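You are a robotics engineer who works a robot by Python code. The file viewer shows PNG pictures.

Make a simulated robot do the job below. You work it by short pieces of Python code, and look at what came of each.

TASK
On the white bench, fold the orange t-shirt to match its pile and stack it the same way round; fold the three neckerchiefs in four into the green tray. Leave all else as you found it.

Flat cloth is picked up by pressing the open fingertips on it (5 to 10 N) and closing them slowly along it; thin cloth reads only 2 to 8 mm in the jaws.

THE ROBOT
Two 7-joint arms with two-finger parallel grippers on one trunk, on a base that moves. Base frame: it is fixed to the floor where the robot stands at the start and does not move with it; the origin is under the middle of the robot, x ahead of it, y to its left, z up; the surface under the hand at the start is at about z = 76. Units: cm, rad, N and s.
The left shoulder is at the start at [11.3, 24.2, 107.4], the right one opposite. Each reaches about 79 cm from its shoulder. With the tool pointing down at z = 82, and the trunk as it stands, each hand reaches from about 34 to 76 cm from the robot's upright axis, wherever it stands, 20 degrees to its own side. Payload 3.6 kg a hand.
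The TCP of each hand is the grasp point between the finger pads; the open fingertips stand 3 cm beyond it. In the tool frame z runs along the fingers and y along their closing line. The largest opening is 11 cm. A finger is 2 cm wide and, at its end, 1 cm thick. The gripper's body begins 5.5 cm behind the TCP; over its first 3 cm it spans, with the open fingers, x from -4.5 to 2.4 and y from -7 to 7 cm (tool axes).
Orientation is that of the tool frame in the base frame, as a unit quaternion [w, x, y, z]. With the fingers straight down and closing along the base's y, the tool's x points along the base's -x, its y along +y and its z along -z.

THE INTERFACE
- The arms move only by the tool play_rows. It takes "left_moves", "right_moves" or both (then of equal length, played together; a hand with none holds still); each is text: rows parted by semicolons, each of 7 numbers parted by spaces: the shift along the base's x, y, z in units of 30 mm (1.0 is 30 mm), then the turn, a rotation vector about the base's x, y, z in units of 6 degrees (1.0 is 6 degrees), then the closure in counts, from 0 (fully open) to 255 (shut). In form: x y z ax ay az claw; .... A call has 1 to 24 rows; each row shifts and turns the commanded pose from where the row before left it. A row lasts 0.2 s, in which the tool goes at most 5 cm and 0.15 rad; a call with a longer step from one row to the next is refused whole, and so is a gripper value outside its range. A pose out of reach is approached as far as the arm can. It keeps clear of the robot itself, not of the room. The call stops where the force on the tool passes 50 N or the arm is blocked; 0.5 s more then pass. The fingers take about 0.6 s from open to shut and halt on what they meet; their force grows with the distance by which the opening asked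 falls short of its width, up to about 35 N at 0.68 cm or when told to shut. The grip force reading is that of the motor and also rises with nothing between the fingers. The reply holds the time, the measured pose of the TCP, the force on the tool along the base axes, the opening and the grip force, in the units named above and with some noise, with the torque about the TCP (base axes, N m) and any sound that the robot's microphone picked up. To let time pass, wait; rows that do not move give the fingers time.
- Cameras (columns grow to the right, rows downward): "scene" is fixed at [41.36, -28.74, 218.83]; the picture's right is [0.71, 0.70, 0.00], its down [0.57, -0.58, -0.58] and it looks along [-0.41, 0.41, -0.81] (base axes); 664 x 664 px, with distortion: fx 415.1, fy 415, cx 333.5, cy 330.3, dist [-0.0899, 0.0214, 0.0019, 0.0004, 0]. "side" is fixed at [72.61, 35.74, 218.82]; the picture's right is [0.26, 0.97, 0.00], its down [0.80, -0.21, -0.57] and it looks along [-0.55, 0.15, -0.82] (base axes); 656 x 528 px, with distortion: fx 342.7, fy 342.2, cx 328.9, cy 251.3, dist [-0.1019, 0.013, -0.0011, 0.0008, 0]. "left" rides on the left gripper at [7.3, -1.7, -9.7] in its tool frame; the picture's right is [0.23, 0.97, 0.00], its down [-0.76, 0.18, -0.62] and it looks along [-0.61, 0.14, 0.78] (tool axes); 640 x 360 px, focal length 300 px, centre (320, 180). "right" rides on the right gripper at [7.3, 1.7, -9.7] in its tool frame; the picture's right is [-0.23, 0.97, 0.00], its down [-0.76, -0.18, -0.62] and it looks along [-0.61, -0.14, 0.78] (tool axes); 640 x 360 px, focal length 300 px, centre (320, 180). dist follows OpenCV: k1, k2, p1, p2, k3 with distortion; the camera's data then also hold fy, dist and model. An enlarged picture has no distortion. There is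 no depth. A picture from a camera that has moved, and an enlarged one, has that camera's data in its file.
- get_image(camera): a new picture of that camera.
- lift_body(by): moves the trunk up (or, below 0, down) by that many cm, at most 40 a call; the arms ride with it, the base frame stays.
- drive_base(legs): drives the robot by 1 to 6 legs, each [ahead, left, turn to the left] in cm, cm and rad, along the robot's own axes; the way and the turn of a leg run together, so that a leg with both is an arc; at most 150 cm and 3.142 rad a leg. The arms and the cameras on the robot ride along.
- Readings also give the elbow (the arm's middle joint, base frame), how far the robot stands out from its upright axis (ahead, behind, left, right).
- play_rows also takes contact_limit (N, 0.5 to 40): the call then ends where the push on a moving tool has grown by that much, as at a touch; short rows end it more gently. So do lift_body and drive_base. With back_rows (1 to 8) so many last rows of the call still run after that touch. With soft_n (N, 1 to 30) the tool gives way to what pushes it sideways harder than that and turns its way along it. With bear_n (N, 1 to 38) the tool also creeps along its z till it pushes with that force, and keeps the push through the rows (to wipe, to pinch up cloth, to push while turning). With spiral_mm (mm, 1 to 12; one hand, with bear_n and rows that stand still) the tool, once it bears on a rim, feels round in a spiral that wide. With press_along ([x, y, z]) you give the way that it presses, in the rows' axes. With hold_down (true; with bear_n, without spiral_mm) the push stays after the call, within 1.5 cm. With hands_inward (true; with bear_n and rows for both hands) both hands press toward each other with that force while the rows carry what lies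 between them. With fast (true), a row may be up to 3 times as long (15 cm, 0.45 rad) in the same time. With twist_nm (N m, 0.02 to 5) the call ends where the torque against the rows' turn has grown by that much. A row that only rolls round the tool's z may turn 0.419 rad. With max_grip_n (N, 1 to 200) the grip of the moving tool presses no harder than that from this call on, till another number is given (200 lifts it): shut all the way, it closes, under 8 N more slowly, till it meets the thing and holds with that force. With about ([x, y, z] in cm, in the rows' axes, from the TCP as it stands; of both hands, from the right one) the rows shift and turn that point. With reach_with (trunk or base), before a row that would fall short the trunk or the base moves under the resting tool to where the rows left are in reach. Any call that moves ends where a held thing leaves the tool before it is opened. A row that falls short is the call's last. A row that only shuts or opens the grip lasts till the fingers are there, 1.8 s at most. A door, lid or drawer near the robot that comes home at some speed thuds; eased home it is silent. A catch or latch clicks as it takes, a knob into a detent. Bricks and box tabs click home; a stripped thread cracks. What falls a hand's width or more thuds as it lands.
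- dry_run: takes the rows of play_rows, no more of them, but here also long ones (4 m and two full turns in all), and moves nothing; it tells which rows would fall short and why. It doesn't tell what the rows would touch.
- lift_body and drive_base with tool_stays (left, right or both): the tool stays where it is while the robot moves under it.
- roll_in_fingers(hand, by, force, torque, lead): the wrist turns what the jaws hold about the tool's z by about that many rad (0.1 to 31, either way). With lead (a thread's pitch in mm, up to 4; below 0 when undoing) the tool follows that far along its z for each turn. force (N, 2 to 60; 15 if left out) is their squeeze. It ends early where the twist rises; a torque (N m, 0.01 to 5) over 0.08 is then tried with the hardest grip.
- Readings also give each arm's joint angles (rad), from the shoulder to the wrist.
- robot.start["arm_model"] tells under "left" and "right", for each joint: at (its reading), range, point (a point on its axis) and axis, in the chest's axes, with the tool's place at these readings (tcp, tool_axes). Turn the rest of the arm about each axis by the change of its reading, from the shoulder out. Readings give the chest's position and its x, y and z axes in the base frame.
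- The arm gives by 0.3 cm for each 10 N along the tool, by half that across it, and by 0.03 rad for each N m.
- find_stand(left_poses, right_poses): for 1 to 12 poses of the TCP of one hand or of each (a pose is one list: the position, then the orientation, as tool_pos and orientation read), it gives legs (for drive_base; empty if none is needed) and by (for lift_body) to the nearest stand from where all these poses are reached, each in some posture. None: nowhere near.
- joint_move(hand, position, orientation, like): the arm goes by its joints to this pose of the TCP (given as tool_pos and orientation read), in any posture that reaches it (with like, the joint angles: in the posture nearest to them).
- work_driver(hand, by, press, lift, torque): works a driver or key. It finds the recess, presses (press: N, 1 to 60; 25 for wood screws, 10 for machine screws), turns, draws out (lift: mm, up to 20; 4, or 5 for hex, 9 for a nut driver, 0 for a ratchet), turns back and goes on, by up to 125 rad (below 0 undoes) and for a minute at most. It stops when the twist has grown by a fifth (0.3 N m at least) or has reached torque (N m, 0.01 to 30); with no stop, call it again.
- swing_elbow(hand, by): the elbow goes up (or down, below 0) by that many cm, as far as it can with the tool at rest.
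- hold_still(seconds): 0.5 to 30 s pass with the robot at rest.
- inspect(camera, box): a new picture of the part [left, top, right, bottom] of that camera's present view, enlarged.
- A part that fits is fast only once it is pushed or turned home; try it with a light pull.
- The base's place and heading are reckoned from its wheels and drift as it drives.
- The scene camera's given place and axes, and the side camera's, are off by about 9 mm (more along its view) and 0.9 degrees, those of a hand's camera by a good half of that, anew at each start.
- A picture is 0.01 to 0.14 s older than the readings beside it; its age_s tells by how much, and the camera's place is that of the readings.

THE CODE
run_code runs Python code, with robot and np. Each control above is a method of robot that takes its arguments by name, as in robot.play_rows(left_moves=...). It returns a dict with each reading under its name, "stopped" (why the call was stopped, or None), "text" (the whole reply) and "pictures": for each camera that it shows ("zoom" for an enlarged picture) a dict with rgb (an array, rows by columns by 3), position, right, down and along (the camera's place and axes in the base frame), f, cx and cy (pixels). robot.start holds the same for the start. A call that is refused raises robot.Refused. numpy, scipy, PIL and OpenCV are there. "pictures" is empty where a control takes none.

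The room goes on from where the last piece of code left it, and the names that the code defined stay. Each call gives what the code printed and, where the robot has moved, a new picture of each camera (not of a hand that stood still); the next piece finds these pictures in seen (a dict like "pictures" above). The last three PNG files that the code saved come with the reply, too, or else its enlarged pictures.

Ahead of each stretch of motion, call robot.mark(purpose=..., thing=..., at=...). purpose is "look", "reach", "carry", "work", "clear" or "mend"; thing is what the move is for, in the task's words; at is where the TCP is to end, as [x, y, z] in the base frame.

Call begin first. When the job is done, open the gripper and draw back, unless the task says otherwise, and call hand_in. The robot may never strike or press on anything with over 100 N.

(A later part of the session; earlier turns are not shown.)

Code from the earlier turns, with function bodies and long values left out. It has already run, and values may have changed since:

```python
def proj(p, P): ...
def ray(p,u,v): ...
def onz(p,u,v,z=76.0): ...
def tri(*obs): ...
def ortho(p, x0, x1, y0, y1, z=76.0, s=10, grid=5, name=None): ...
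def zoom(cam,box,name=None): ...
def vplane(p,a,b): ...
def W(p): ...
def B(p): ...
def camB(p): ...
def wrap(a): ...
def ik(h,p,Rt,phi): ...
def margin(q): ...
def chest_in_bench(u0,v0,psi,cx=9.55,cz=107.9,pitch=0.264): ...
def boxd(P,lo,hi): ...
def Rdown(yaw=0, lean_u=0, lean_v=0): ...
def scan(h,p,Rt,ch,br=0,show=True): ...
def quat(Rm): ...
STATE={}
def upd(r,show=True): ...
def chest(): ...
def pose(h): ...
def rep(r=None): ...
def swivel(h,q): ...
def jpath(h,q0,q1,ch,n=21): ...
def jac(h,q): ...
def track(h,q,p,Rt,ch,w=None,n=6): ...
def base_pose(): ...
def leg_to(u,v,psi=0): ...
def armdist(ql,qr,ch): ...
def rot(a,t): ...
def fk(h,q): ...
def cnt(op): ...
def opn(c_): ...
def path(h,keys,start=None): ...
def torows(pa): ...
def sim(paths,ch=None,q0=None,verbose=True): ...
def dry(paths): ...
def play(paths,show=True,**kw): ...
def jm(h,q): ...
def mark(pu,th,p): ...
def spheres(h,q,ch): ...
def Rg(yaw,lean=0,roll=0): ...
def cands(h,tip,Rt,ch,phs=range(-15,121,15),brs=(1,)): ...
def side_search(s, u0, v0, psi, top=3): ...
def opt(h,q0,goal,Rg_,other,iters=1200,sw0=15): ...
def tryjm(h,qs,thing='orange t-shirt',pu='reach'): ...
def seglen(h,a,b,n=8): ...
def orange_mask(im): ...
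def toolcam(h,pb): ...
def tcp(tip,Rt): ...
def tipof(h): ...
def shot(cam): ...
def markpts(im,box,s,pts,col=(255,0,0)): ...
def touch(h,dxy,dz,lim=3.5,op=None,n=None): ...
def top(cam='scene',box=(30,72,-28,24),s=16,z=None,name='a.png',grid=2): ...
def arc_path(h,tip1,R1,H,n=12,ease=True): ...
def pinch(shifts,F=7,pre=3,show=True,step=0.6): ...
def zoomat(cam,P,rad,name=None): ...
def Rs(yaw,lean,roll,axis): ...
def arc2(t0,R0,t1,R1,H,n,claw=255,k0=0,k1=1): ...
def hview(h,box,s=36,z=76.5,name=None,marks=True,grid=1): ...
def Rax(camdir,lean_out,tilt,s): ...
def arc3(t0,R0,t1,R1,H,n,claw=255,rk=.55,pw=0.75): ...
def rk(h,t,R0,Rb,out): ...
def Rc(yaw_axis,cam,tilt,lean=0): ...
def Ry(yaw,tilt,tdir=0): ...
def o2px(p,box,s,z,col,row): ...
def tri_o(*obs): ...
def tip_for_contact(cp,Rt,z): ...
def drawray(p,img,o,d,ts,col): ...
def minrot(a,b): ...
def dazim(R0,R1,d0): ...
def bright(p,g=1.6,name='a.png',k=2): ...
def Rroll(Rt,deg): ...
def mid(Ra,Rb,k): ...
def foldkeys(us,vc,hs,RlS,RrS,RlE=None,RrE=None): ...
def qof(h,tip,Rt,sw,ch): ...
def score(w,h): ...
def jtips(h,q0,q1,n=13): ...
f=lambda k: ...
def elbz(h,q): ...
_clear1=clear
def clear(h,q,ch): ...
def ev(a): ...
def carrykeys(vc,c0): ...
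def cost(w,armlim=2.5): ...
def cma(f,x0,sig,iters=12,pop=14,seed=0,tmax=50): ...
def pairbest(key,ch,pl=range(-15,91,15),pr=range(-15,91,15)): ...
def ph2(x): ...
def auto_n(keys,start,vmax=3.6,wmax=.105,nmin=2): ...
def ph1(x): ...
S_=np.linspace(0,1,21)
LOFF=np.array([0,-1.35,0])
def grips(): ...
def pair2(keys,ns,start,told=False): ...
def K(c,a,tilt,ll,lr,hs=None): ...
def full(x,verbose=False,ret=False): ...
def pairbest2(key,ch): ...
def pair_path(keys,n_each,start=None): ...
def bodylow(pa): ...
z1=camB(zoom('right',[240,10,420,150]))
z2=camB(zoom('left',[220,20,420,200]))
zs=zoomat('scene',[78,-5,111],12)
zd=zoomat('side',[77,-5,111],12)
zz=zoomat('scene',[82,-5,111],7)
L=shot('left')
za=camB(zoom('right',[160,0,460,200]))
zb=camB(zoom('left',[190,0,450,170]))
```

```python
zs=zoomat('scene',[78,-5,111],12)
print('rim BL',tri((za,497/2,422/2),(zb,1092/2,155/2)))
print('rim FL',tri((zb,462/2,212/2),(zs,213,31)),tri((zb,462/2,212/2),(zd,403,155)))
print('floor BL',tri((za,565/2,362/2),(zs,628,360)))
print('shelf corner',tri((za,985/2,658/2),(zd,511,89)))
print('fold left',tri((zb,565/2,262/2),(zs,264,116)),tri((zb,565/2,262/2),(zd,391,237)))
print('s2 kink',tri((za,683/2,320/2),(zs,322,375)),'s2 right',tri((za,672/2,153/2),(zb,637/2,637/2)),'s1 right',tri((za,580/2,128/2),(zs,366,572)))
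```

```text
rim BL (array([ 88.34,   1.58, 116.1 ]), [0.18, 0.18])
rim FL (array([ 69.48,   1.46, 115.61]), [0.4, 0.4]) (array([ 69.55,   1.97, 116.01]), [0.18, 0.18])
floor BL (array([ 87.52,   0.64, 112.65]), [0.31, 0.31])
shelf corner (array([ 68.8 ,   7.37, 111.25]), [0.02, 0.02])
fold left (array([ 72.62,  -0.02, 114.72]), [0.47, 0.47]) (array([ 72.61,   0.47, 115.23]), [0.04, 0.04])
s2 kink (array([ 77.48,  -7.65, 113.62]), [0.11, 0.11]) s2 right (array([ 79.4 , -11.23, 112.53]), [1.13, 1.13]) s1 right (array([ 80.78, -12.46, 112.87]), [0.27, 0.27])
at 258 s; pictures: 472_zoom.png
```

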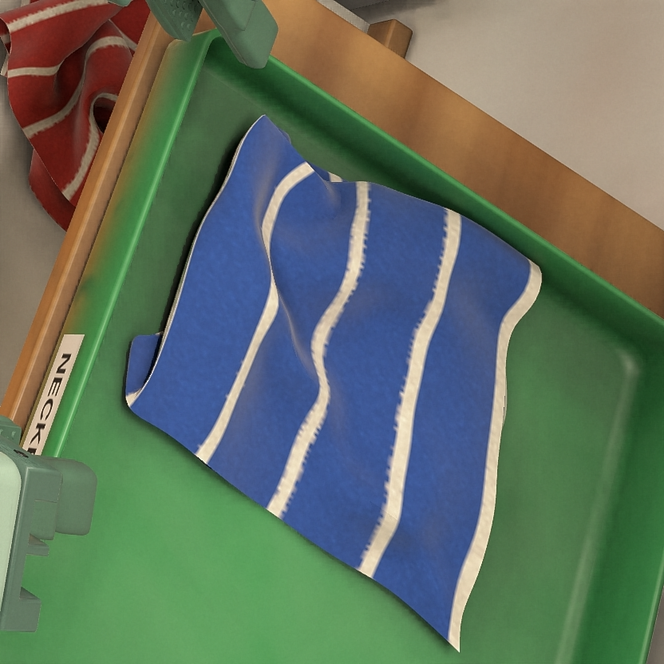

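```python
def clear(h,q,ch):
    d=_clear1(h,q,ch); P,r=spheres(h,q,ch)
    d['shelf']=min((boxd(P,[68.5,-57,107],[92,7.5,111.3])-r).min(),(boxd(P,[69.2,-38,110],[89.3,2.4,116.0])-r).min()); d['back']=(90.3-P[:,0]-r).min(); return d
def bodylow(pa):
    X=np.array([[x_,y_,z_] for x_ in(-4.5,2.4) for z_ in np.linspace(-5.5,-11,5) for y_ in np.linspace(-7,7,15)]); m=1e9
    for p,Rt,_ in pa: m=min(m,boxd(p+X@Rt.T,[69.2,-38,110],[89.3,2.4,116.0]).min(),boxd(p+X@Rt.T,[68.5,-57,107],[92,7.5,111.3]).min())
    return round(float(m),2)
def ok(w,**lim):
    L_={'post':2.8,'rackshelf':2.8,'wall':2.8,'shelf':1.8,'table':1.5,'pile':2.5,'back':2,'jl':.03,'q4':.15,'step':.01,'turn':.0005,'arms':1.0,'torso':0.,'camarm':2.8}; L_.update(lim)
    bad={k:v for k,v in w.items() if v[0]<L_[k.split('.')[-1]]}
    if bad: print('NOT OK',bad)
    return not bad
zd=zoomat('side',[74,10,78],7); zs=zoomat('scene',[73,9,78],7); bright(zd,1.1,'a.png',1); bright(zs,1.1,'b.png',1)
ortho(zd,66,82,2,18,z=76.6,s=40,grid=1,name='c.png');
```

```text
at 258 s; pictures: a.png, b.png, c.png
```

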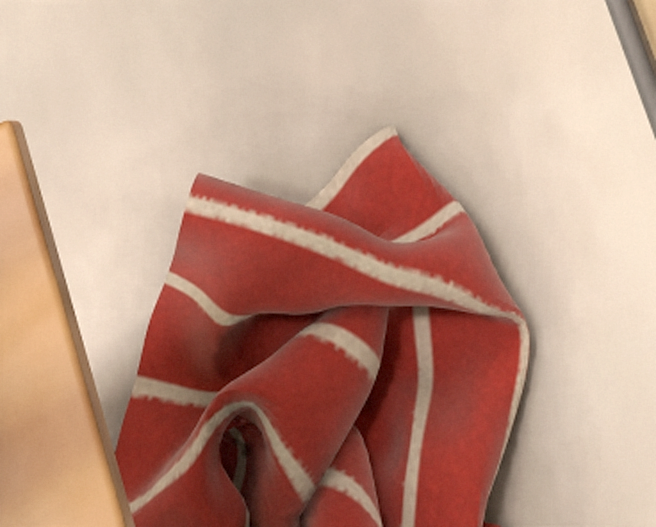

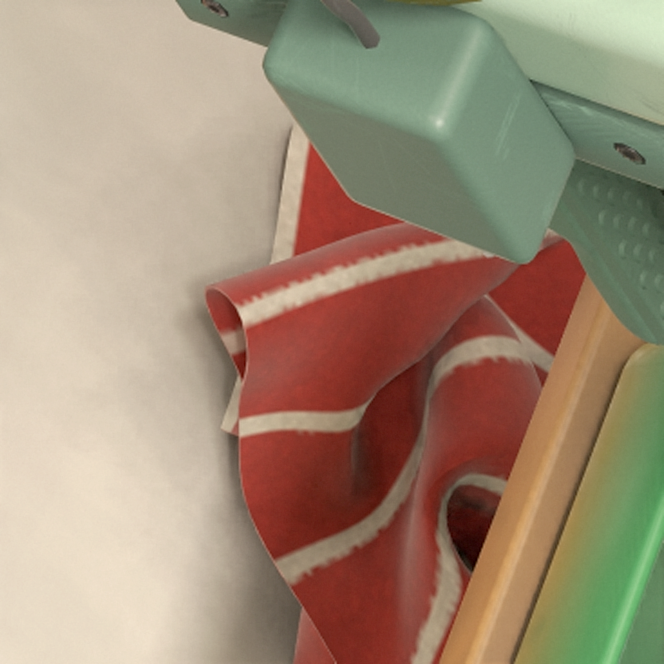

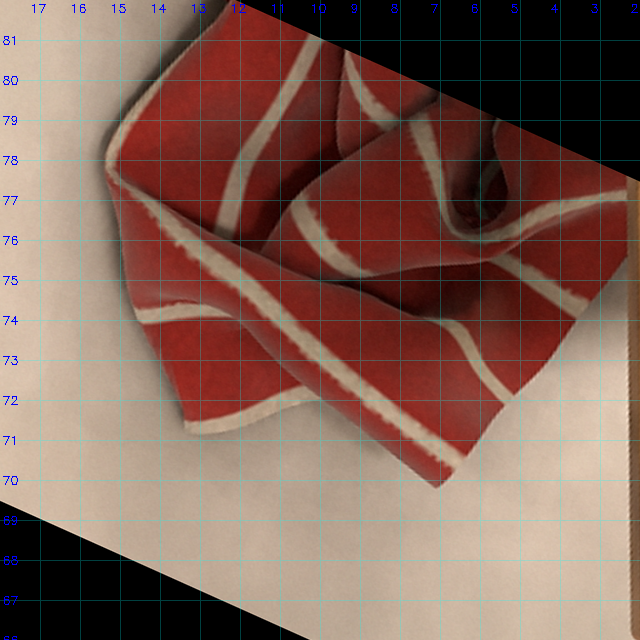

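```python
Rp=Rg(168,32); tp=np.array([74.2,-4.3,112.9]); R0=pose('left')[1]
pa=path('left',[(9,tcp([71.5,-3.5,119.5],mid(R0,Rp,.85)),mid(R0,Rp,.85),3.0),(4,tcp(tp+[.5,0,3.2],Rp),Rp,3.0)])
Q,w=sim({'left':pa}); print(bodylow(pa),w['arms'])
pb=path('left',[(3,tcp(tp,Rp),Rp,3.0)],start=pa[-1]); Q2,w2=sim({'left':pb},q0=Q); print(bodylow(pb))
Rq=Rg(178,58)
pc=path('left',[(3,tcp([73,-4,118.5],Rp),Rp,3.0),(5,tcp([59,0,117],Rg(170,42)),Rg(170,42),2.6),(8,tcp([58,4,93],Rg(174,54)),Rg(174,54),None),(5,tcp([66,6,82],Rq),Rq,None)],start=pb[-1]); Q3,w3=sim({'left':pc},q0=Q2); print(bodylow(pc))
```

```text
sim 13 rows {'l.post': (3.14, 8), 'l.rackshelf': (3.45, 9), 'l.camarm': (3.51, 1), 'l.turn': (-0.01, 9)}
    left [ 1.51 -0.1  -0.66  0.86  1.15 -1.92 -2.13] sw 34
5.18 (10.34, 9)
sim 3 rows {'l.post': (4.03, 3), 'l.rackshelf': (4.34, 3), 'l.shelf': (3.08, 3)}
    left [ 1.43 -0.07 -0.69  0.95  1.13 -1.91 -2.11] sw 34
2.71
sim 21 rows {'l.post': (-0.18, 7), 'l.rackshelf': (3.02, 8)}
    left [ 0.65  0.39 -1.07  1.42 -0.01 -1.01 -1.62] sw 48
2.71
at 258 s; pictures: none, as the robot has not moved
```

```python
ch=chest(); ql0=np.array(STATE['left_joint angles']); qr0=np.array(STATE['right_joint angles'])
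for t_,R_,sw in[([45,-20,97],Rg(205,72),30),([47,-16,97],Rg(200,72),25),([48,-14,99],Rg(200,70),15)]:
    qw=qof('right',np.array(t_,float),R_,sw,ch); print(qw,jpath('right',qr0,qw,ch),round(min(armdist(ql0,qr0+(qw-qr0)*s,ch) for s in S_),1))
    print([round(clear('right',qr0+(qw-qr0)*s,ch)['wall'],1) for s in np.linspace(0,1,11)])
pa=path('left',[(10,tcp([71.5,-4,119.5],mid(R0,Rp,.85)),mid(R0,Rp,.85),3.0),(4,tcp(tp+[.5,0,3.2],Rp),Rp,3.0)])
Q,w=sim({'left':pa},q0={'left':ql0,'right':qw}); pb=path('left',[(3,tcp(tp,Rp),Rp,3.0)],start=pa[-1]); Q2,w2=sim({'left':pb},q0=Q)
pc=path('left',[(3,tcp([73,-5,118.5],Rp),Rp,3.0),(5,tcp([60,-6,117],Rg(178,42)),Rg(178,42),2.6),(8,tcp([58,0,95],Rg(182,54)),Rg(182,54),None),(5,tcp([66,6,82],Rq),Rq,None)],start=pb[-1]); Q3,w3=sim({'left':pc},q0=Q2); print(bodylow(pc),w3['arms'])
```

```text
[-0.26  0.57 -0.42  2.45  0.09 -0.76 -2.48] (np.float64(12.8), np.float64(98.1), {'post': 30.7, 'rackshelf': 31.8, 'wall': 0.5, 'shelf': 8.0, 'table': 19.4, 'torso': 4.5, 'camarm': 5.9, 'pile': 12.6, 'back': 24.7}) 8.7
[np.float64(0.5), np.float64(0.9), np.float64(1.3), np.float64(1.7), np.float64(2.0), np.float64(2.3), np.float64(2.5), np.float64(2.7), np.float64(2.9), np.float64(3.0), np.float64(3.2)]
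[ 0.04  0.59 -0.78  2.38 -0.17 -1.06 -2.02] (np.float64(9.5), np.float64(98.1), {'post': 30.4, 'rackshelf': 32.7, 'wall': 0.5, 'shelf': 7.9, 'table': 19.4, 'torso': 2.3, 'camarm': 5.9, 'pile': 12.8, 'back': 24.7}) 10.1
[np.float64(0.5), np.float64(0.9), np.float64(1.2), np.float64(1.6), np.float64(1.9), np.float64(2.2), np.float64(2.5), np.float64(2.8), np.float64(3.0), np.float64(3.3), np.float64(3.5)]
[ 0.06  0.42 -0.72  2.4  -0.01 -1.19 -2.21] (np.float64(10.4), np.float64(100.2), {'post': 27.2, 'rackshelf': 29.3, 'wall': 0.5, 'shelf': 8.3, 'table': 18.9, 'torso': 2.5, 'camarm': 5.9, 'pile': 15.5, 'back': 24.7}) 8.0
[np.float64(0.5), np.float64(1.3), np.float64(2.1), np.float64(2.9), np.float64(3.7), np.float64(4.5), np.float64(5.2), np.float64(6.0), np.float64(6.7), np.float64(7.4), np.float64(8.1)]
sim 14 rows {'l.post': (3.47, 9), 'l.rackshelf': (3.73, 10), 'l.camarm': (3.46, 1), 'l.turn': (0.0, 1)}
    left [ 1.51 -0.1  -0.67  0.86  1.15 -1.92 -2.13] sw 34
sim 3 rows {'l.post': (4.02, 3), 'l.rackshelf': (4.33, 3), 'l.shelf': (3.08, 3)}
    left [ 1.43 -0.07 -0.69  0.95  1.13 -1.91 -2.11] sw 34
sim 21 rows {'l.post': (0.83, 21), 'l.rackshelf': (4.43, 4), 'l.jl': (0.01, 8)}
    left [ 0.91  0.46 -1.49  1.42  0.1  -1.09 -1.26] sw 71
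2.71 (6.11, 16)
at 258 s; pictures: none, as the robot has not moved
```

```python
pc=path('left',[(3,tcp([73,-5,118.5],Rp),Rp,3.0),(6,tcp([61.5,-6,116.5],Rg(176,42)),Rg(176,42),2.6)],start=pb[-1]); Q3,w3=sim({'left':pc},q0=Q2); print(bodylow(pc),w3['arms'])
for t_,sw in[([64,5,83],20),([65,5,82],30),([62,5,84],25)]:
    qh=qof('left',np.array(t_,float),Rq,sw,ch); print(qh,jpath('left',Q3['left'],qh,ch),round(min(armdist(Q3['left']+(qh-Q3['left'])*s,qw,ch) for s in S_),1)); print(jtips('left',Q3['left'],qh,9).round(0).tolist())
```

```text
sim 9 rows {'l.post': (3.82, 7), 'l.rackshelf': (4.37, 5)}
    left [ 1.18 -0.06 -0.7   1.74  1.35 -2.66 -1.28] sw 29
2.71 (17.16, 9)
[ 0.37  0.2  -0.65  1.53 -0.1  -0.98 -2.03] (np.float64(3.7), np.float64(84.7), {'post': 4.6, 'rackshelf': 8.7, 'wall': 43.0, 'shelf': 4.5, 'table': 8.3, 'torso': 5.2, 'camarm': 6.5, 'pile': 23.7, 'back': 26.1}) 12.2
[[62.0, -6.0, 117.0], [63.0, -5.0, 112.0], [64.0, -4.0, 107.0], [65.0, -3.0, 102.0], [66.0, -1.0, 98.0], [66.0, 0.0, 94.0], [66.0, 2.0, 90.0], [65.0, 4.0, 86.0], [64.0, 5.0, 83.0]]
[ 0.47  0.27 -0.8   1.46 -0.09 -0.98 -1.87] (np.float64(3.7), np.float64(83.7), {'post': 4.3, 'rackshelf': 8.7, 'wall': 43.0, 'shelf': 4.1, 'table': 7.3, 'torso': 6.3, 'camarm': 6.5, 'pile': 23.5, 'back': 25.8}) 12.4
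[[62.0, -6.0, 117.0], [63.0, -5.0, 112.0], [64.0, -4.0, 107.0], [66.0, -2.0, 102.0], [67.0, -1.0, 98.0], [67.0, 1.0, 94.0], [67.0, 3.0, 90.0], [66.0, 4.0, 86.0], [65.0, 5.0, 82.0]]
[ 0.37  0.28 -0.74  1.64 -0.07 -1.08 -1.92] (np.float64(3.6), np.float64(85.7), {'post': 4.4, 'rackshelf': 8.7, 'wall': 43.0, 'shelf': 5.8, 'table': 9.3, 'torso': 6.2, 'camarm': 6.5, 'pile': 24.1, 'back': 27.2}) 11.4
[[62.0, -6.0, 117.0], [63.0, -5.0, 112.0], [64.0, -4.0, 107.0], [64.0, -2.0, 102.0], [65.0, -1.0, 98.0], [65.0, 1.0, 94.0], [65.0, 3.0, 91.0], [64.0, 4.0, 87.0], [62.0, 5.0, 84.0]]
at 258 s; pictures: none, as the robot has not moved
```

```python
qw=qof('right',np.array([46.,-19,97]),Rg(205,72),22,ch); print(qw,jpath('right',qr0,qw,ch))
r=tryjm('right',[qw],thing='blue neckerchief',pu='clear')
pa=path('left',[(11,tcp([71.5,-4,119.5],mid(R0,Rp,.85)),mid(R0,Rp,.85),3.0),(4,tcp(tp+[.6,0,3.2],Rp),Rp,3.0)])
Q,w=sim({'left':pa})
if r and ok(w):
    mark('work','blue neckerchief',tcp(tp,Rp)); r=play({'left':pa},show=False)
    pb=path('left',[(4,tcp(tp+[-.4,0,-.1],Rp),Rp,3.0)]); r=play({'left':pb},contact_limit=3); print(tipof('left'))
    zs=zoomat('scene',[78,-5,112],12); bright(zs,1.1,'a.png',1)
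```

```text
[-0.24  0.47 -0.4   2.43  0.16 -0.79 -2.61] (np.float64(13.8), np.float64(98.1), {'post': 29.1, 'rackshelf': 30.2, 'wall': 0.5, 'shelf': 8.0, 'table': 19.3, 'torso': 4.6, 'camarm': 5.9, 'pile': 12.9, 'back': 24.7})
l tcp [ 65.54  -1.2  123.73] z [ 0.73 -0.05 -0.68] y [ 0.68 -0.    0.73] open 1.89 grip 0.1 F [ 0.77 -0.23 -0.3 ] 
    q [ 1.17 -0.21 -0.34  1.6   0.86 -2.42 -0.28] elb [ 39.  10. 113.] camarm 3.1
r tcp [ 43.34 -20.16  98.08] z [ 0.86  0.41 -0.3 ] y [ 0.43 -0.91 -0.  ] open 1.94 grip 0.1 F [0.29 0.56 0.  ] 
    q [-0.21  0.52 -0.43  2.42  0.11 -0.79 -2.52] elb [  5. -45.  98.] torso 4.6
accepted [-0.24  0.47 -0.4   2.43  0.16 -0.79 -2.61] 262.8
sim 15 rows {'l.post': (3.49, 10), 'l.rackshelf': (3.74, 11), 'l.torso': (4.98, 1), 'l.camarm': (3.42, 1)}
    left [ 1.51 -0.1  -0.67  0.85  1.15 -1.91 -2.14] sw 34
   left joints allow a turn about the tool's z of : [0.873, -5.411]
l tcp [ 72.37  -3.98 115.32] z [ 0.52 -0.11 -0.85] y [-0.21 -0.98  0.  ] open 2.99 grip 0.1 F [ 0.58 -0.19  0.1 ] 
    q [ 1.41 -0.07 -0.68  0.98  1.13 -1.93 -2.1 ] elb [ 41.  13. 119.] shelf 3.1
r tcp [ 43.33 -20.17  98.08] z [ 0.86  0.4  -0.31] y [ 0.42 -0.91 -0.  ] open 1.94 grip 0.1 F [0.28 0.46 0.  ] 
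    q [-0.21  0.52 -0.43  2.42  0.11 -0.79 -2.52] elb [  5. -45.  98.] torso 4.6
[ 73.92  -4.31 112.77]
at 269 s; pictures: scene, right, left, side, a.png
```

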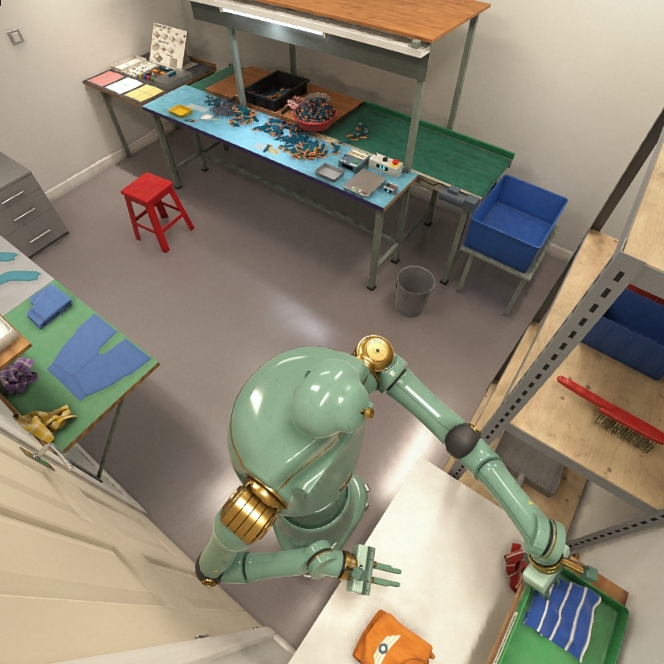

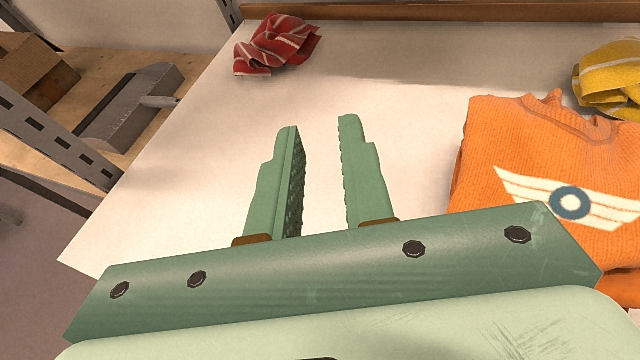

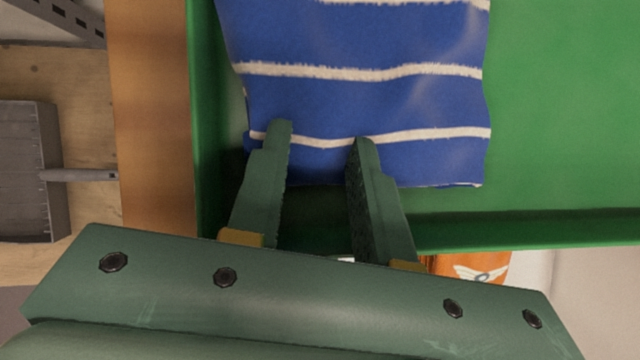

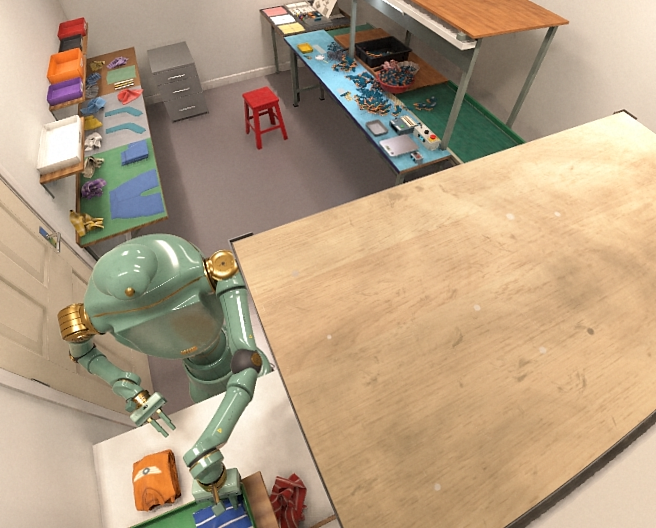

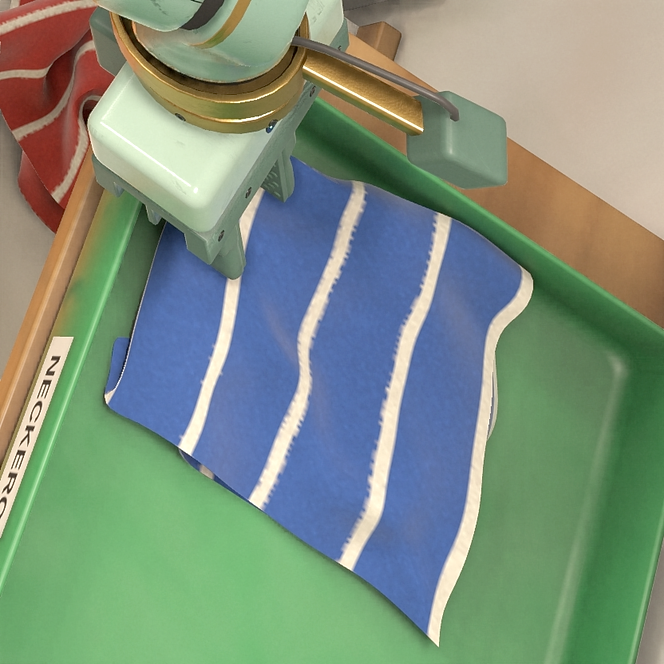

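```python
pc=path('left',[(3,tcp([73.3,-4.8,118.8],Rp),Rp,3.0),(6,tcp([61.5,-6,117],Rg(176,42)),Rg(176,42),2.8)]); Q3,w3=sim({'left':pc})
if ok(w3):
    mark('clear','blue neckerchief',pc[-1][0]); r=play({'left':pc},show=False)
    ql0=np.array(STATE['left_joint angles']); qh=qof('left',np.array([63.5,5,83.]),Rq,22,ch); jp=jpath('left',ql0,qh,ch); print(jp,jtips('left',ql0,qh,9).round(0).tolist())
    zs=zoomat('scene',[78,-5,112],12); bright(zs,1.1,'a.png',1)
    if jp[2]['post']>3 and jp[2]['shelf']>3:
        tryjm('left',[qh],thing='red neckerchief',pu='reach')
        zl=zoomat('left',[73,7,78],6); bright(zl,1.5,'b.png'); zr=zoomat('right',[73,8,78],6); bright(zr,1.5,'c.png')
```

```text
sim 9 rows {'l.post': (3.88, 7), 'l.rackshelf': (4.35, 5)}
    left [ 1.18 -0.07 -0.69  1.73  1.36 -2.69 -1.28] sw 28
(np.float64(3.7), np.float64(84.7), {'post': 4.3, 'rackshelf': 8.3, 'wall': 43.0, 'shelf': 4.7, 'table': 8.3, 'torso': 5.6, 'camarm': 6.5, 'pile': 23.8, 'back': 26.3}) [[61.0, -6.0, 117.0], [63.0, -5.0, 112.0], [64.0, -4.0, 107.0], [65.0, -3.0, 103.0], [66.0, -1.0, 98.0], [66.0, 1.0, 94.0], [66.0, 2.0, 90.0], [65.0, 4.0, 87.0], [63.0, 5.0, 83.0]]
l tcp [60.78  5.12 84.91] z [ 0.85 -0.03 -0.53] y [-0.04 -1.    0.  ] open 2.99 grip 0.1 F [ 0.94  0.15 -0.1 ] 
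    q [ 0.38  0.24 -0.71  1.56 -0.09 -1.01 -1.97] elb [21. 23. 96.] torso 6.2
r tcp [ 43.35 -20.18  98.11] z [ 0.86  0.41 -0.3 ] y [ 0.43 -0.91 -0.  ] open 1.94 grip 0.1 F [ 0.15  0.28 -0.2 ] 
    q [-0.21  0.52 -0.43  2.42  0.12 -0.79 -2.52] elb [  5. -45.  98.] torso 4.6
accepted [ 0.38  0.23 -0.69  1.55 -0.1  -1.   -1.99] 273.8
at 274 s; pictures: scene, left, side, a.png, b.png, c.png
```

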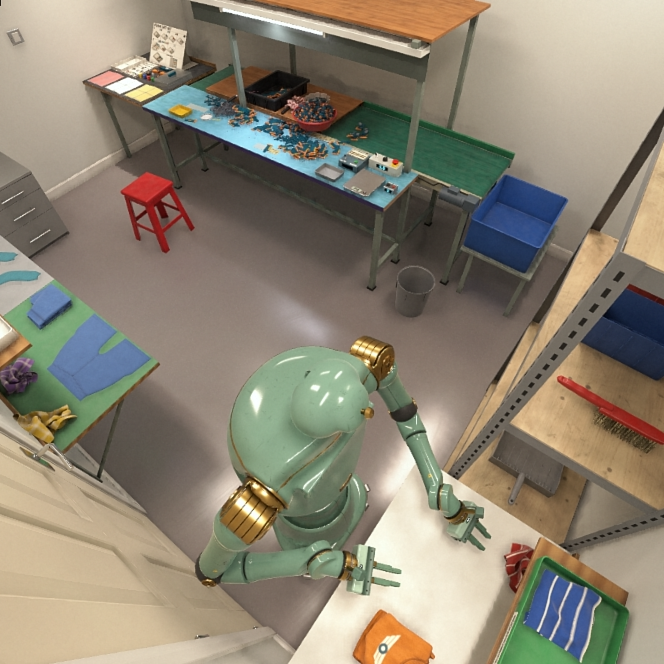

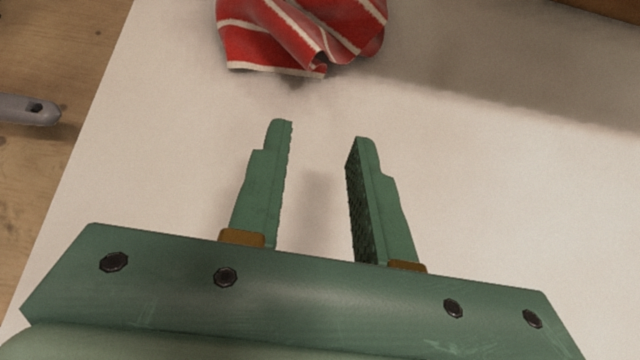

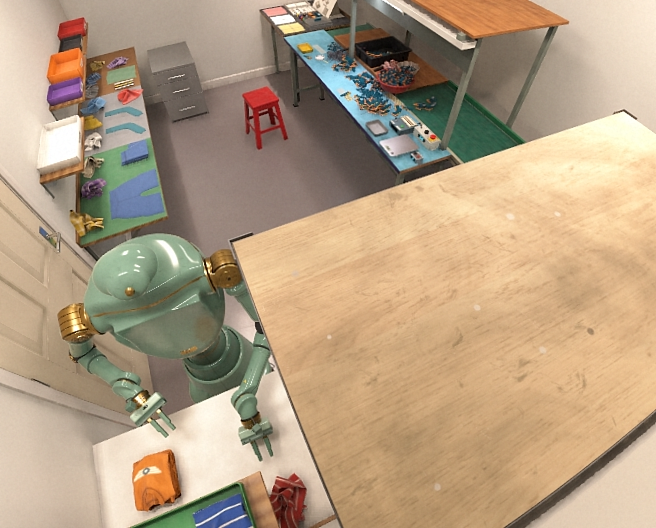

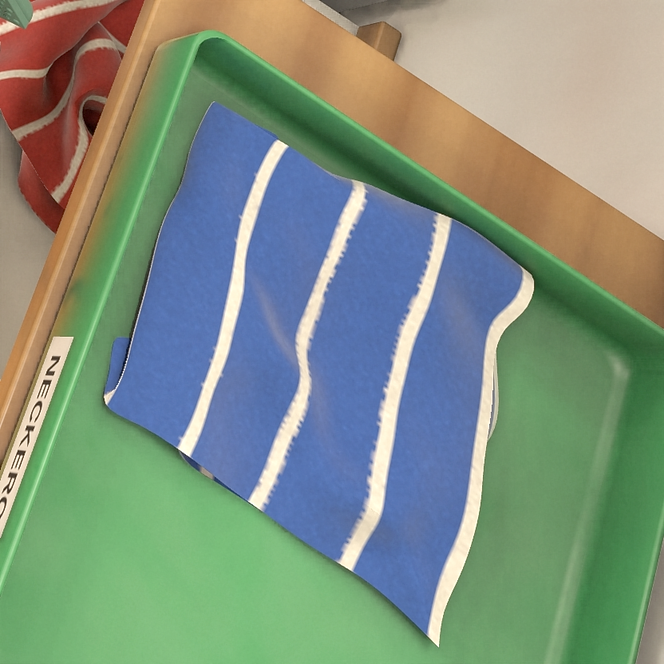

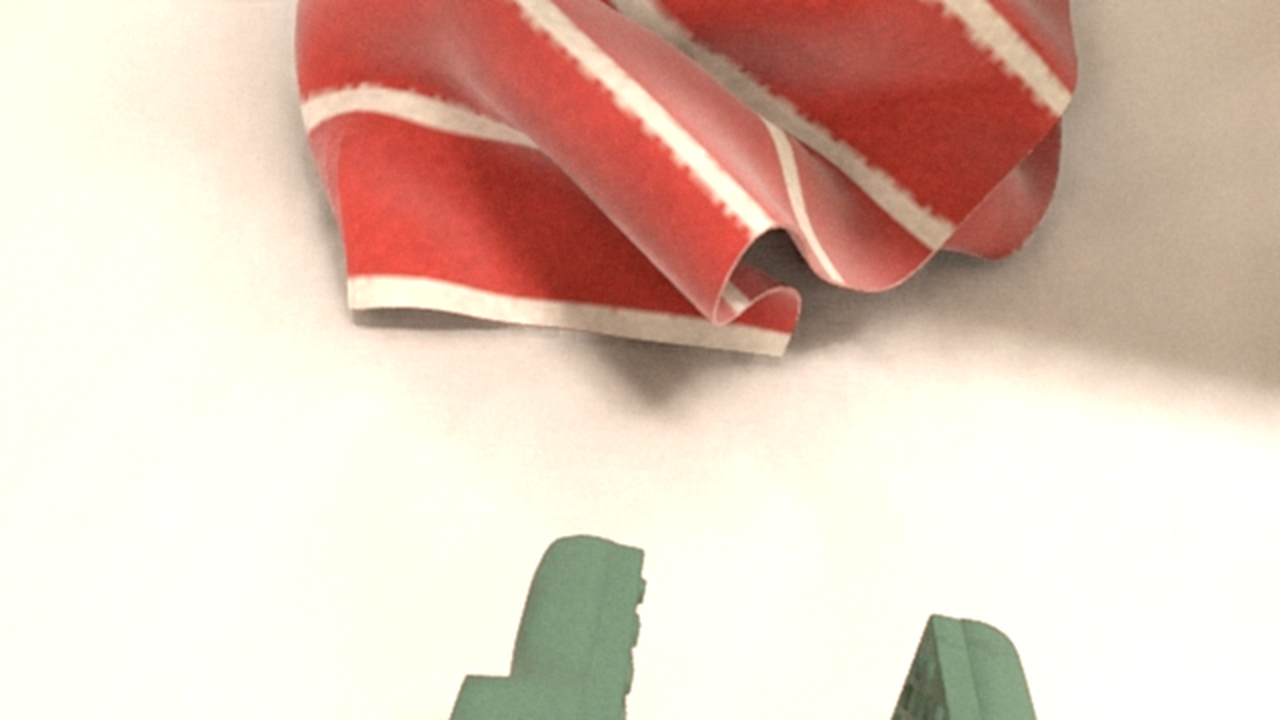

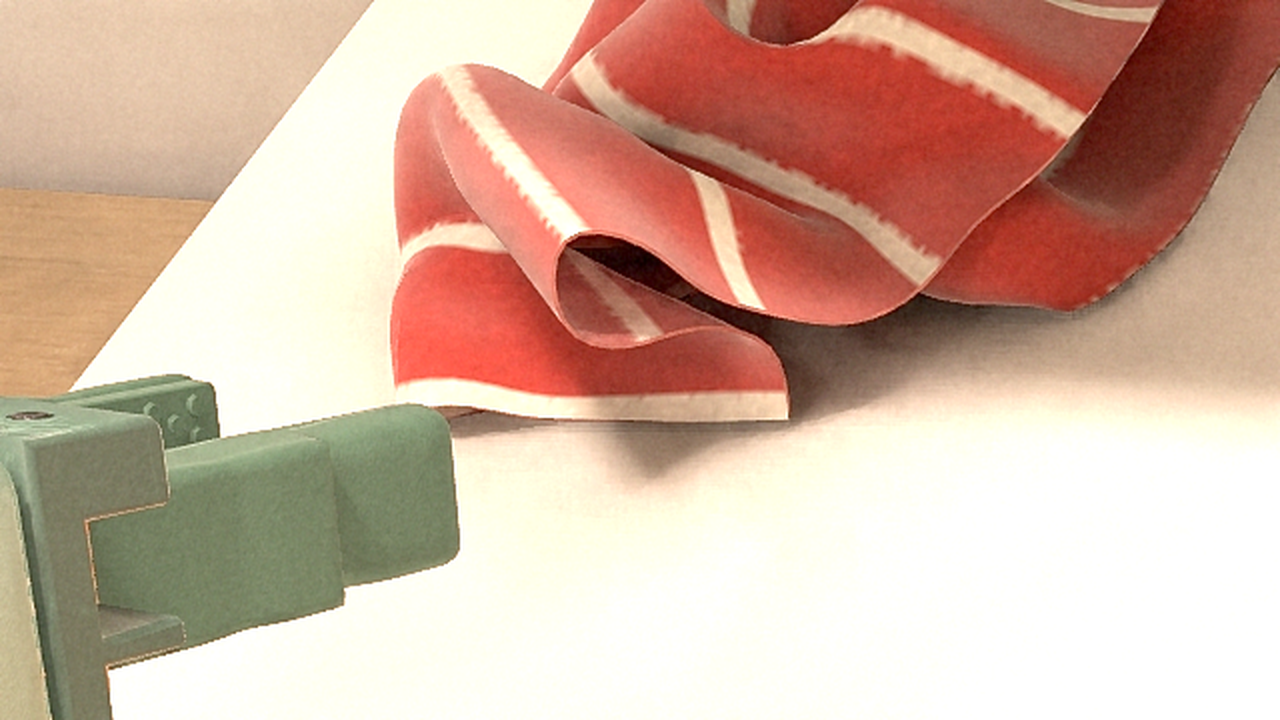

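```python
zl2=dict(zl); zl2['position']=zl['position']-np.array([0,-1.0,0])
for nm,a,b in[('corner',(783,355),(789,419)),('border in',(790,333),(787,392)),('stripe1',(735,308),(645,343)),('stripe2',(762,232),(577,234)),('stripe3',(838,286),(760,310)),('stripe4',(940,243),(928,275)),('fold left',(352,310),(396,405))]:
    print(nm,tri((zl2,a[0]/2,a[1]/2),(zr,b[0]/2,b[1]/2)),'left on plane',onz(zl,a[0]/2,a[1]/2,76.5))
```

```text
corner (array([72.14,  5.21, 77.27]), [0.39, 0.39]) left on plane [72.27  4.22 76.5 ]
border in (array([72.32,  5.18, 77.65]), [0.4, 0.4]) left on plane [72.77  4.13 76.5 ]
stripe1 (array([70.98,  6.35, 79.58]), [0.4, 0.4]) left on plane [73.07  5.16 76.5 ]
stripe2 (array([70.55,  6.31, 81.81]), [0.47, 0.47]) left on plane [74.87  4.83 76.5 ]
stripe3 (array([71.97,  4.75, 79.46]), [0.45, 0.45]) left on plane [74.02  3.33 76.5 ]
stripe4 (array([74.01,  2.9 , 78.67]), [0.43, 0.43]) left on plane [75.51  1.43 76.5 ]
fold left (array([70.84, 12.13, 78.03]), [0.47, 0.47]) left on plane [71.44 11.55 76.5 ]
at 274 s; pictures: none, as the robot has not moved
```

```python
Rq=Rg(184,60); tq=tip_for_contact([72.9,6.15],Rq,76.45); print(tq)
pa=path('left',[(4,tcp(tq+[-5.5,-.3,1.2],Rq),Rq,2.3),(4,tcp(tq+[-.2,0,.85],Rq),Rq,2.3),(2,tcp(tq+[0,0,.25],Rq),Rq,2.3)]); Q,w=sim({'left':pa})
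if ok(w):
    mark('reach','red neckerchief',tcp(tq,Rq)); r=play({'left':pa})
    zl=zoomat('left',tipof('left'),4.5); bright(zl,1.5,'b.png'); zr=zoomat('right',[72.5,7,78],5); bright(zr,1.5,'c.png')
```

```text
[73.4   6.18 77.32]
sim 10 rows {'l.table': (2.32, 10), 'l.torso': (3.88, 10)}
    left [ 0.71  0.   -0.71  0.71 -0.54 -0.6  -1.66] sw 25
   left joints allow a turn about the tool's z of : [2.443, -2.443]
l tcp [70.85  5.94 79.05] z [ 0.86  0.06 -0.5 ] y [ 0.07 -1.   -0.01] open 2.2 grip 0.0 F [ 0.84  0.17 -0.2 ] 
    q [ 0.71  0.01 -0.72  0.72 -0.52 -0.61 -1.66] elb [ 30.  16. 101.] table 2.3
r tcp [ 43.36 -20.18  98.11] z [ 0.86  0.4  -0.31] y [ 0.42 -0.91 -0.  ] open 1.94 grip 0.0 F [ 0.18  0.48 -0.2 ] 
    q [-0.21  0.52 -0.43  2.42  0.12 -0.79 -2.52] elb [  5. -45.  98.] torso 4.6
at 276 s; pictures: scene, left, side, b.png, c.png
```

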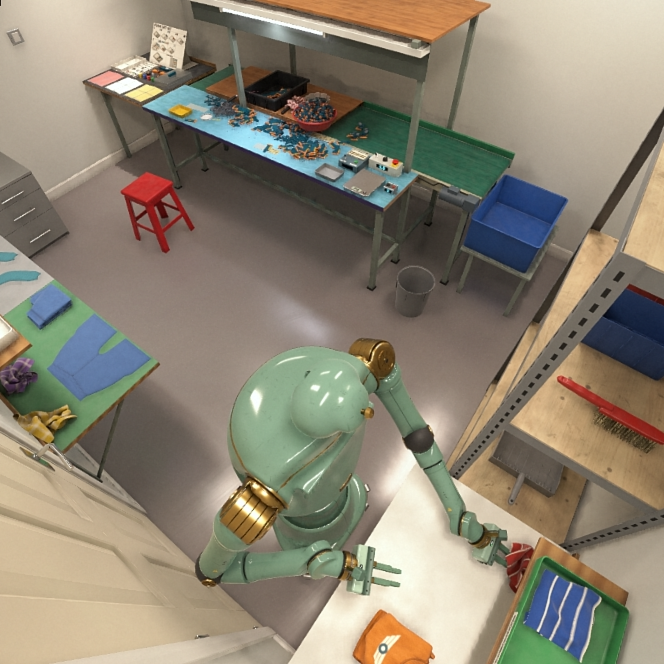

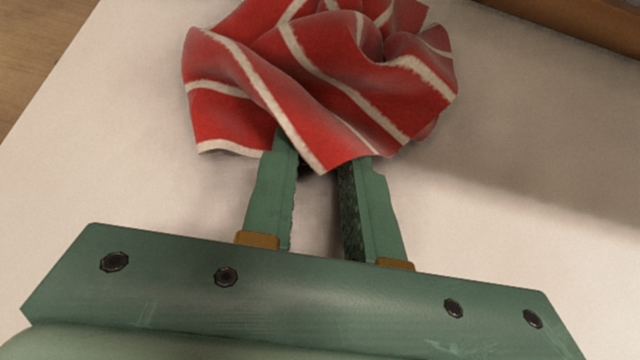

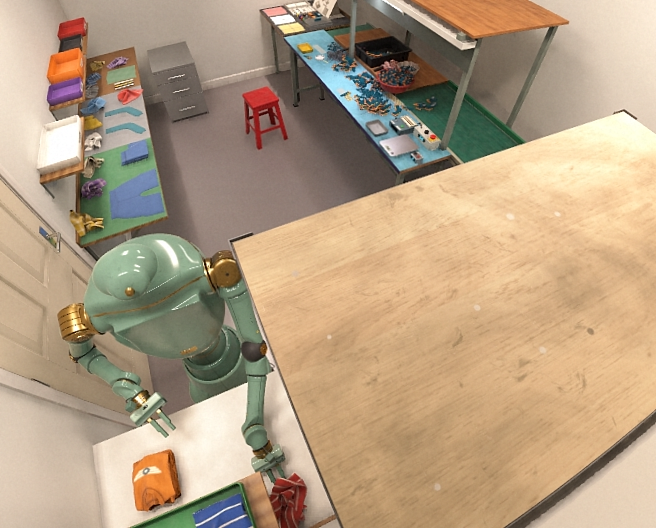

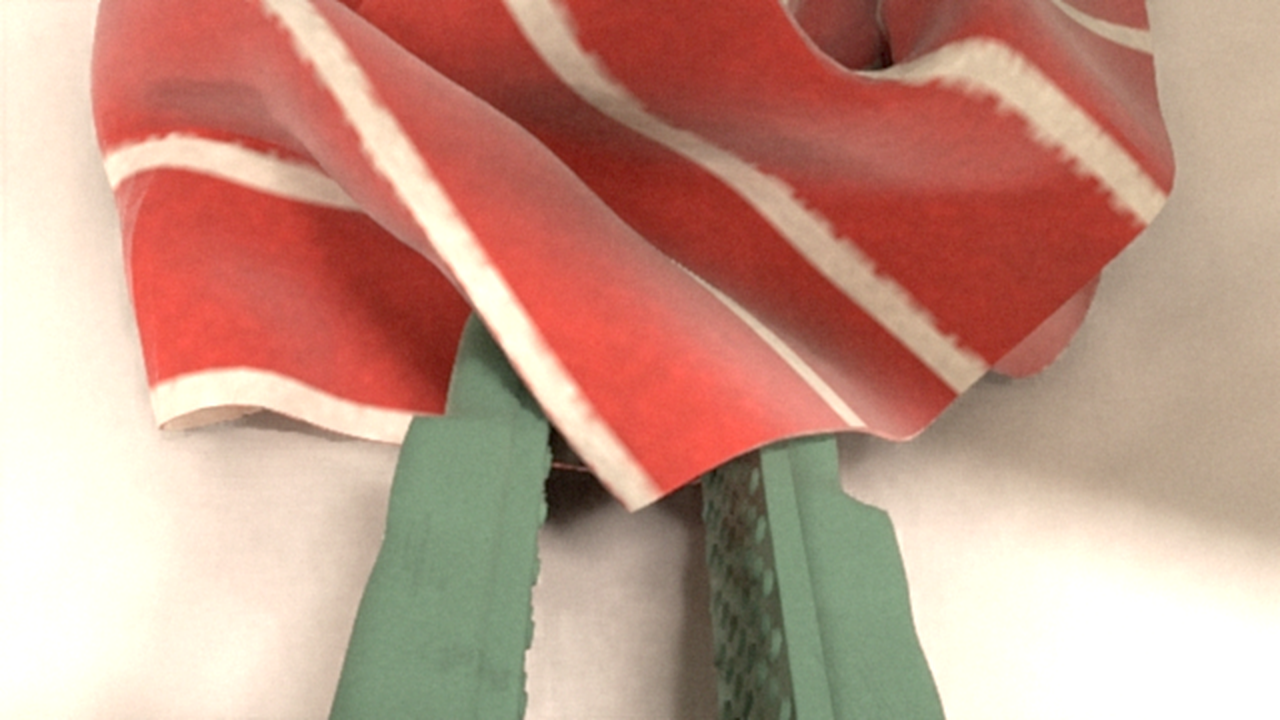

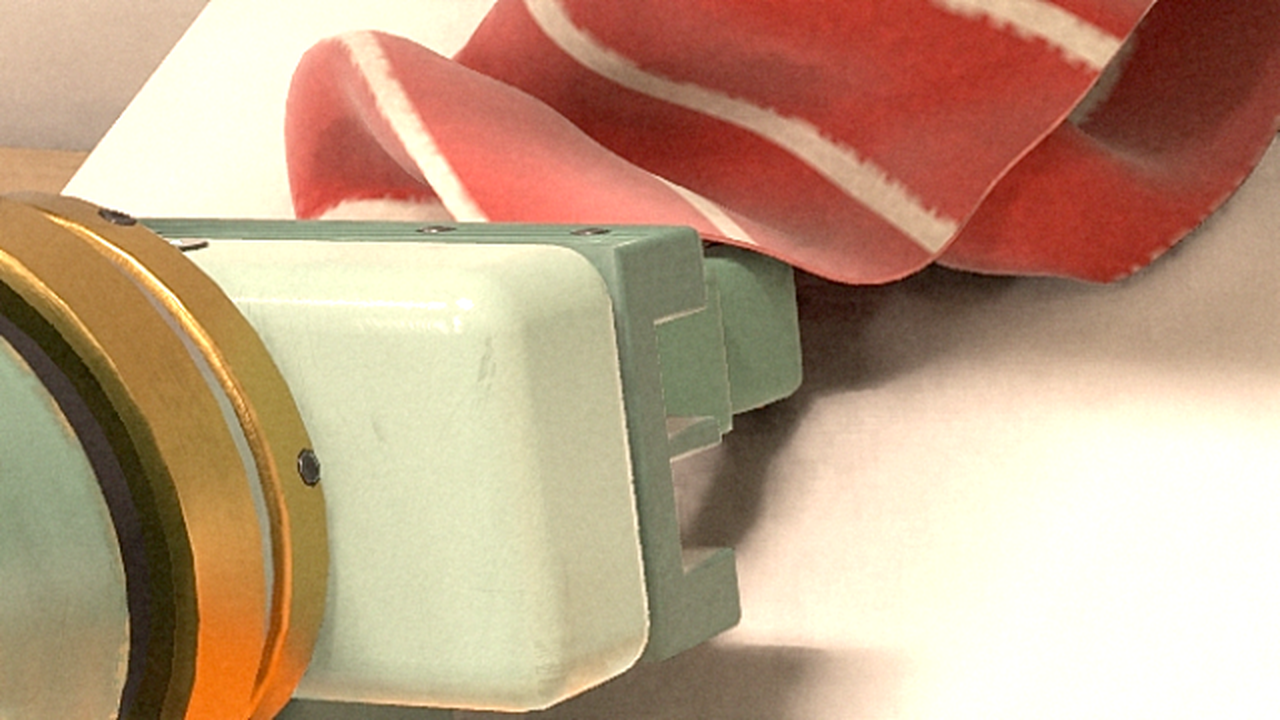

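```python
P=onz(zr,800/2,392/2,76.8); print('right finger lower tip on plane',P)
print('old corner in this view',proj(zr,np.array([72.14,5.21,76.9]))*2)
print('border seen between fingers',[onz(zl,570/2,465/2,z_) for z_ in(76.5,77,77.5)],'left of finger',onz(zl,400/2,442/2,76.5))
z1=zoomat('right',[72.5,5.5,77.3],2.2); bright(z1,2.2,'a.png'); zs=zoomat('scene',[72,6,78],4); bright(zs,1.5,'b.png',1)
z2=zoomat('left',[72.3,6,77],2.0); bright(z2,3.5,'c.png')
```

```text
right finger lower tip on plane [73.67  5.58 76.8 ]
old corner in this view [774.18 461.2 ]
border seen between fingers [array([72.31,  6.64, 76.5 ]), array([72.08,  6.66, 77.  ]), array([71.85,  6.69, 77.5 ])] left of finger [72.04  8.79 76.5 ]
at 276 s; pictures: a.png, b.png, c.png
```

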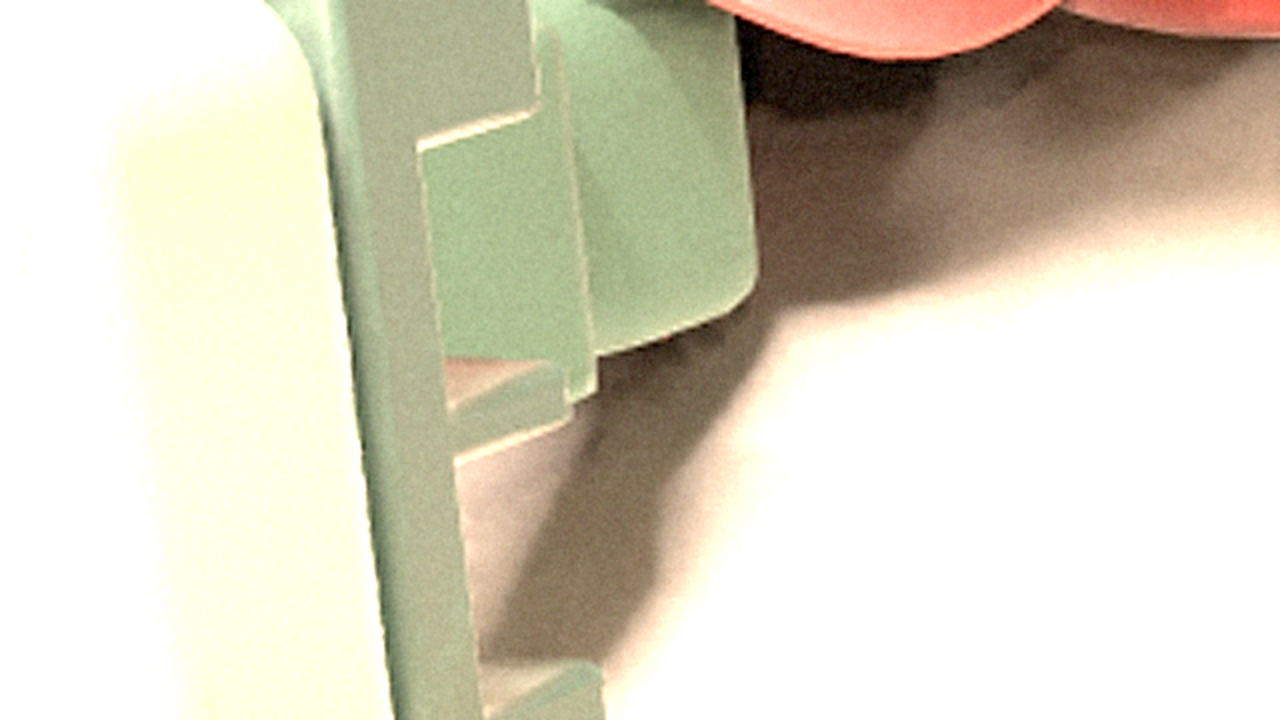

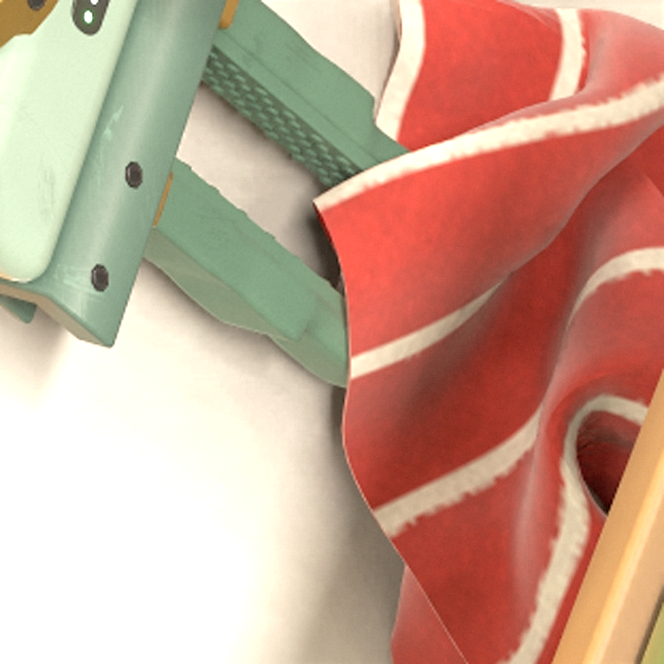

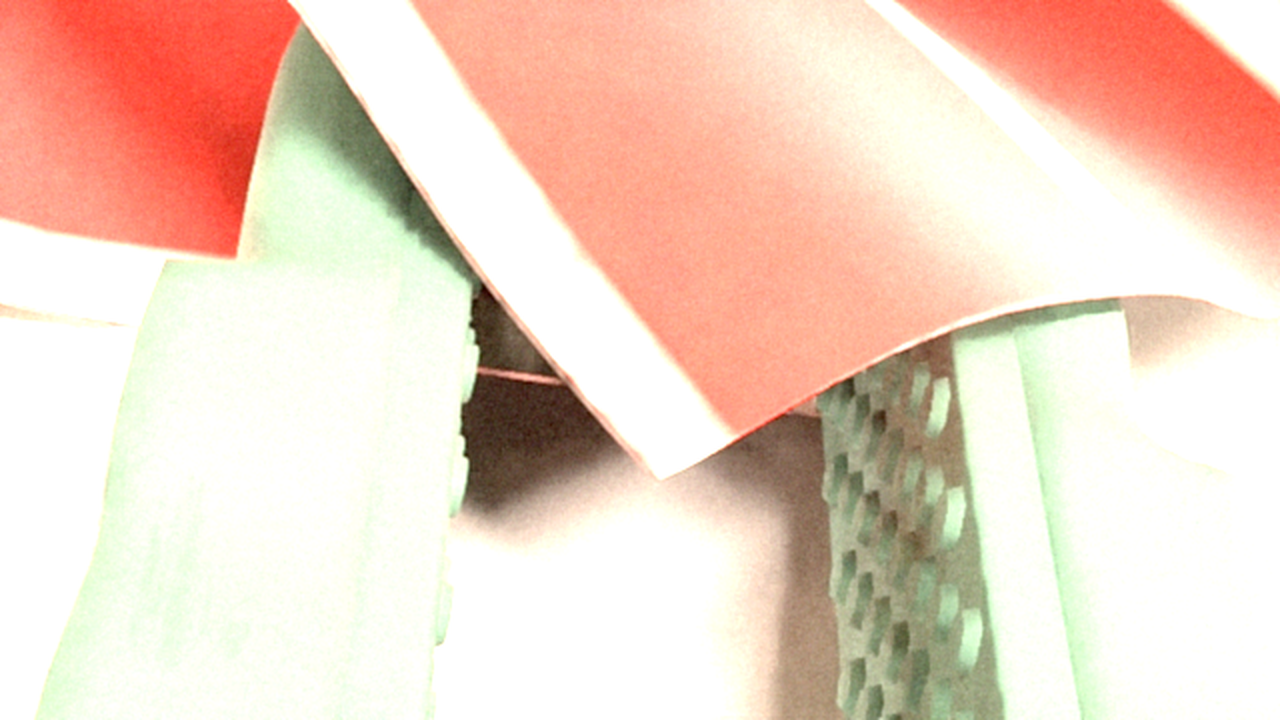

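```python
mark('reach','red neckerchief',pose('left')[0]+[.4,0,-.3])
play({'left':path('left',[(1,pose('left')[0]+[.4,.1,0],None,None)])},show=False)
r=pinch({'left':np.zeros(3)},pre=4); print(tipof('left'))
z2=zoomat('left',tipof('left'),4.0); bright(z2,1.6,'c.png')
```

```text
left_mean force : [0.33, 0.44, 6.53]
   right_mean force : [0.14, 0.48, -0.26]
   left joints allow a turn about the tool's z of : [2.443, -2.967]
l tcp [71.26  6.11 78.88] z [ 0.87  0.06 -0.49] y [ 0.07 -1.    0.  ] open 0.16 grip 35.4 F [0.15 0.28 7.1 ] 
    q [ 0.74 -0.01 -0.73  0.65 -0.58 -0.57 -1.6 ] elb [ 31.  15. 101.] table 2.1
r tcp [ 43.31 -20.19  98.14] z [ 0.86  0.4  -0.31] y [ 0.42 -0.91 -0.  ] open 1.94 grip 0.1 F [ 0.28  0.46 -0.1 ] 
    q [-0.21  0.52 -0.43  2.42  0.12 -0.79 -2.52] elb [  5. -45.  98.] wall 4.6
[73.87  6.28 77.4 ]
at 280 s; pictures: scene, left, side, c.png
```

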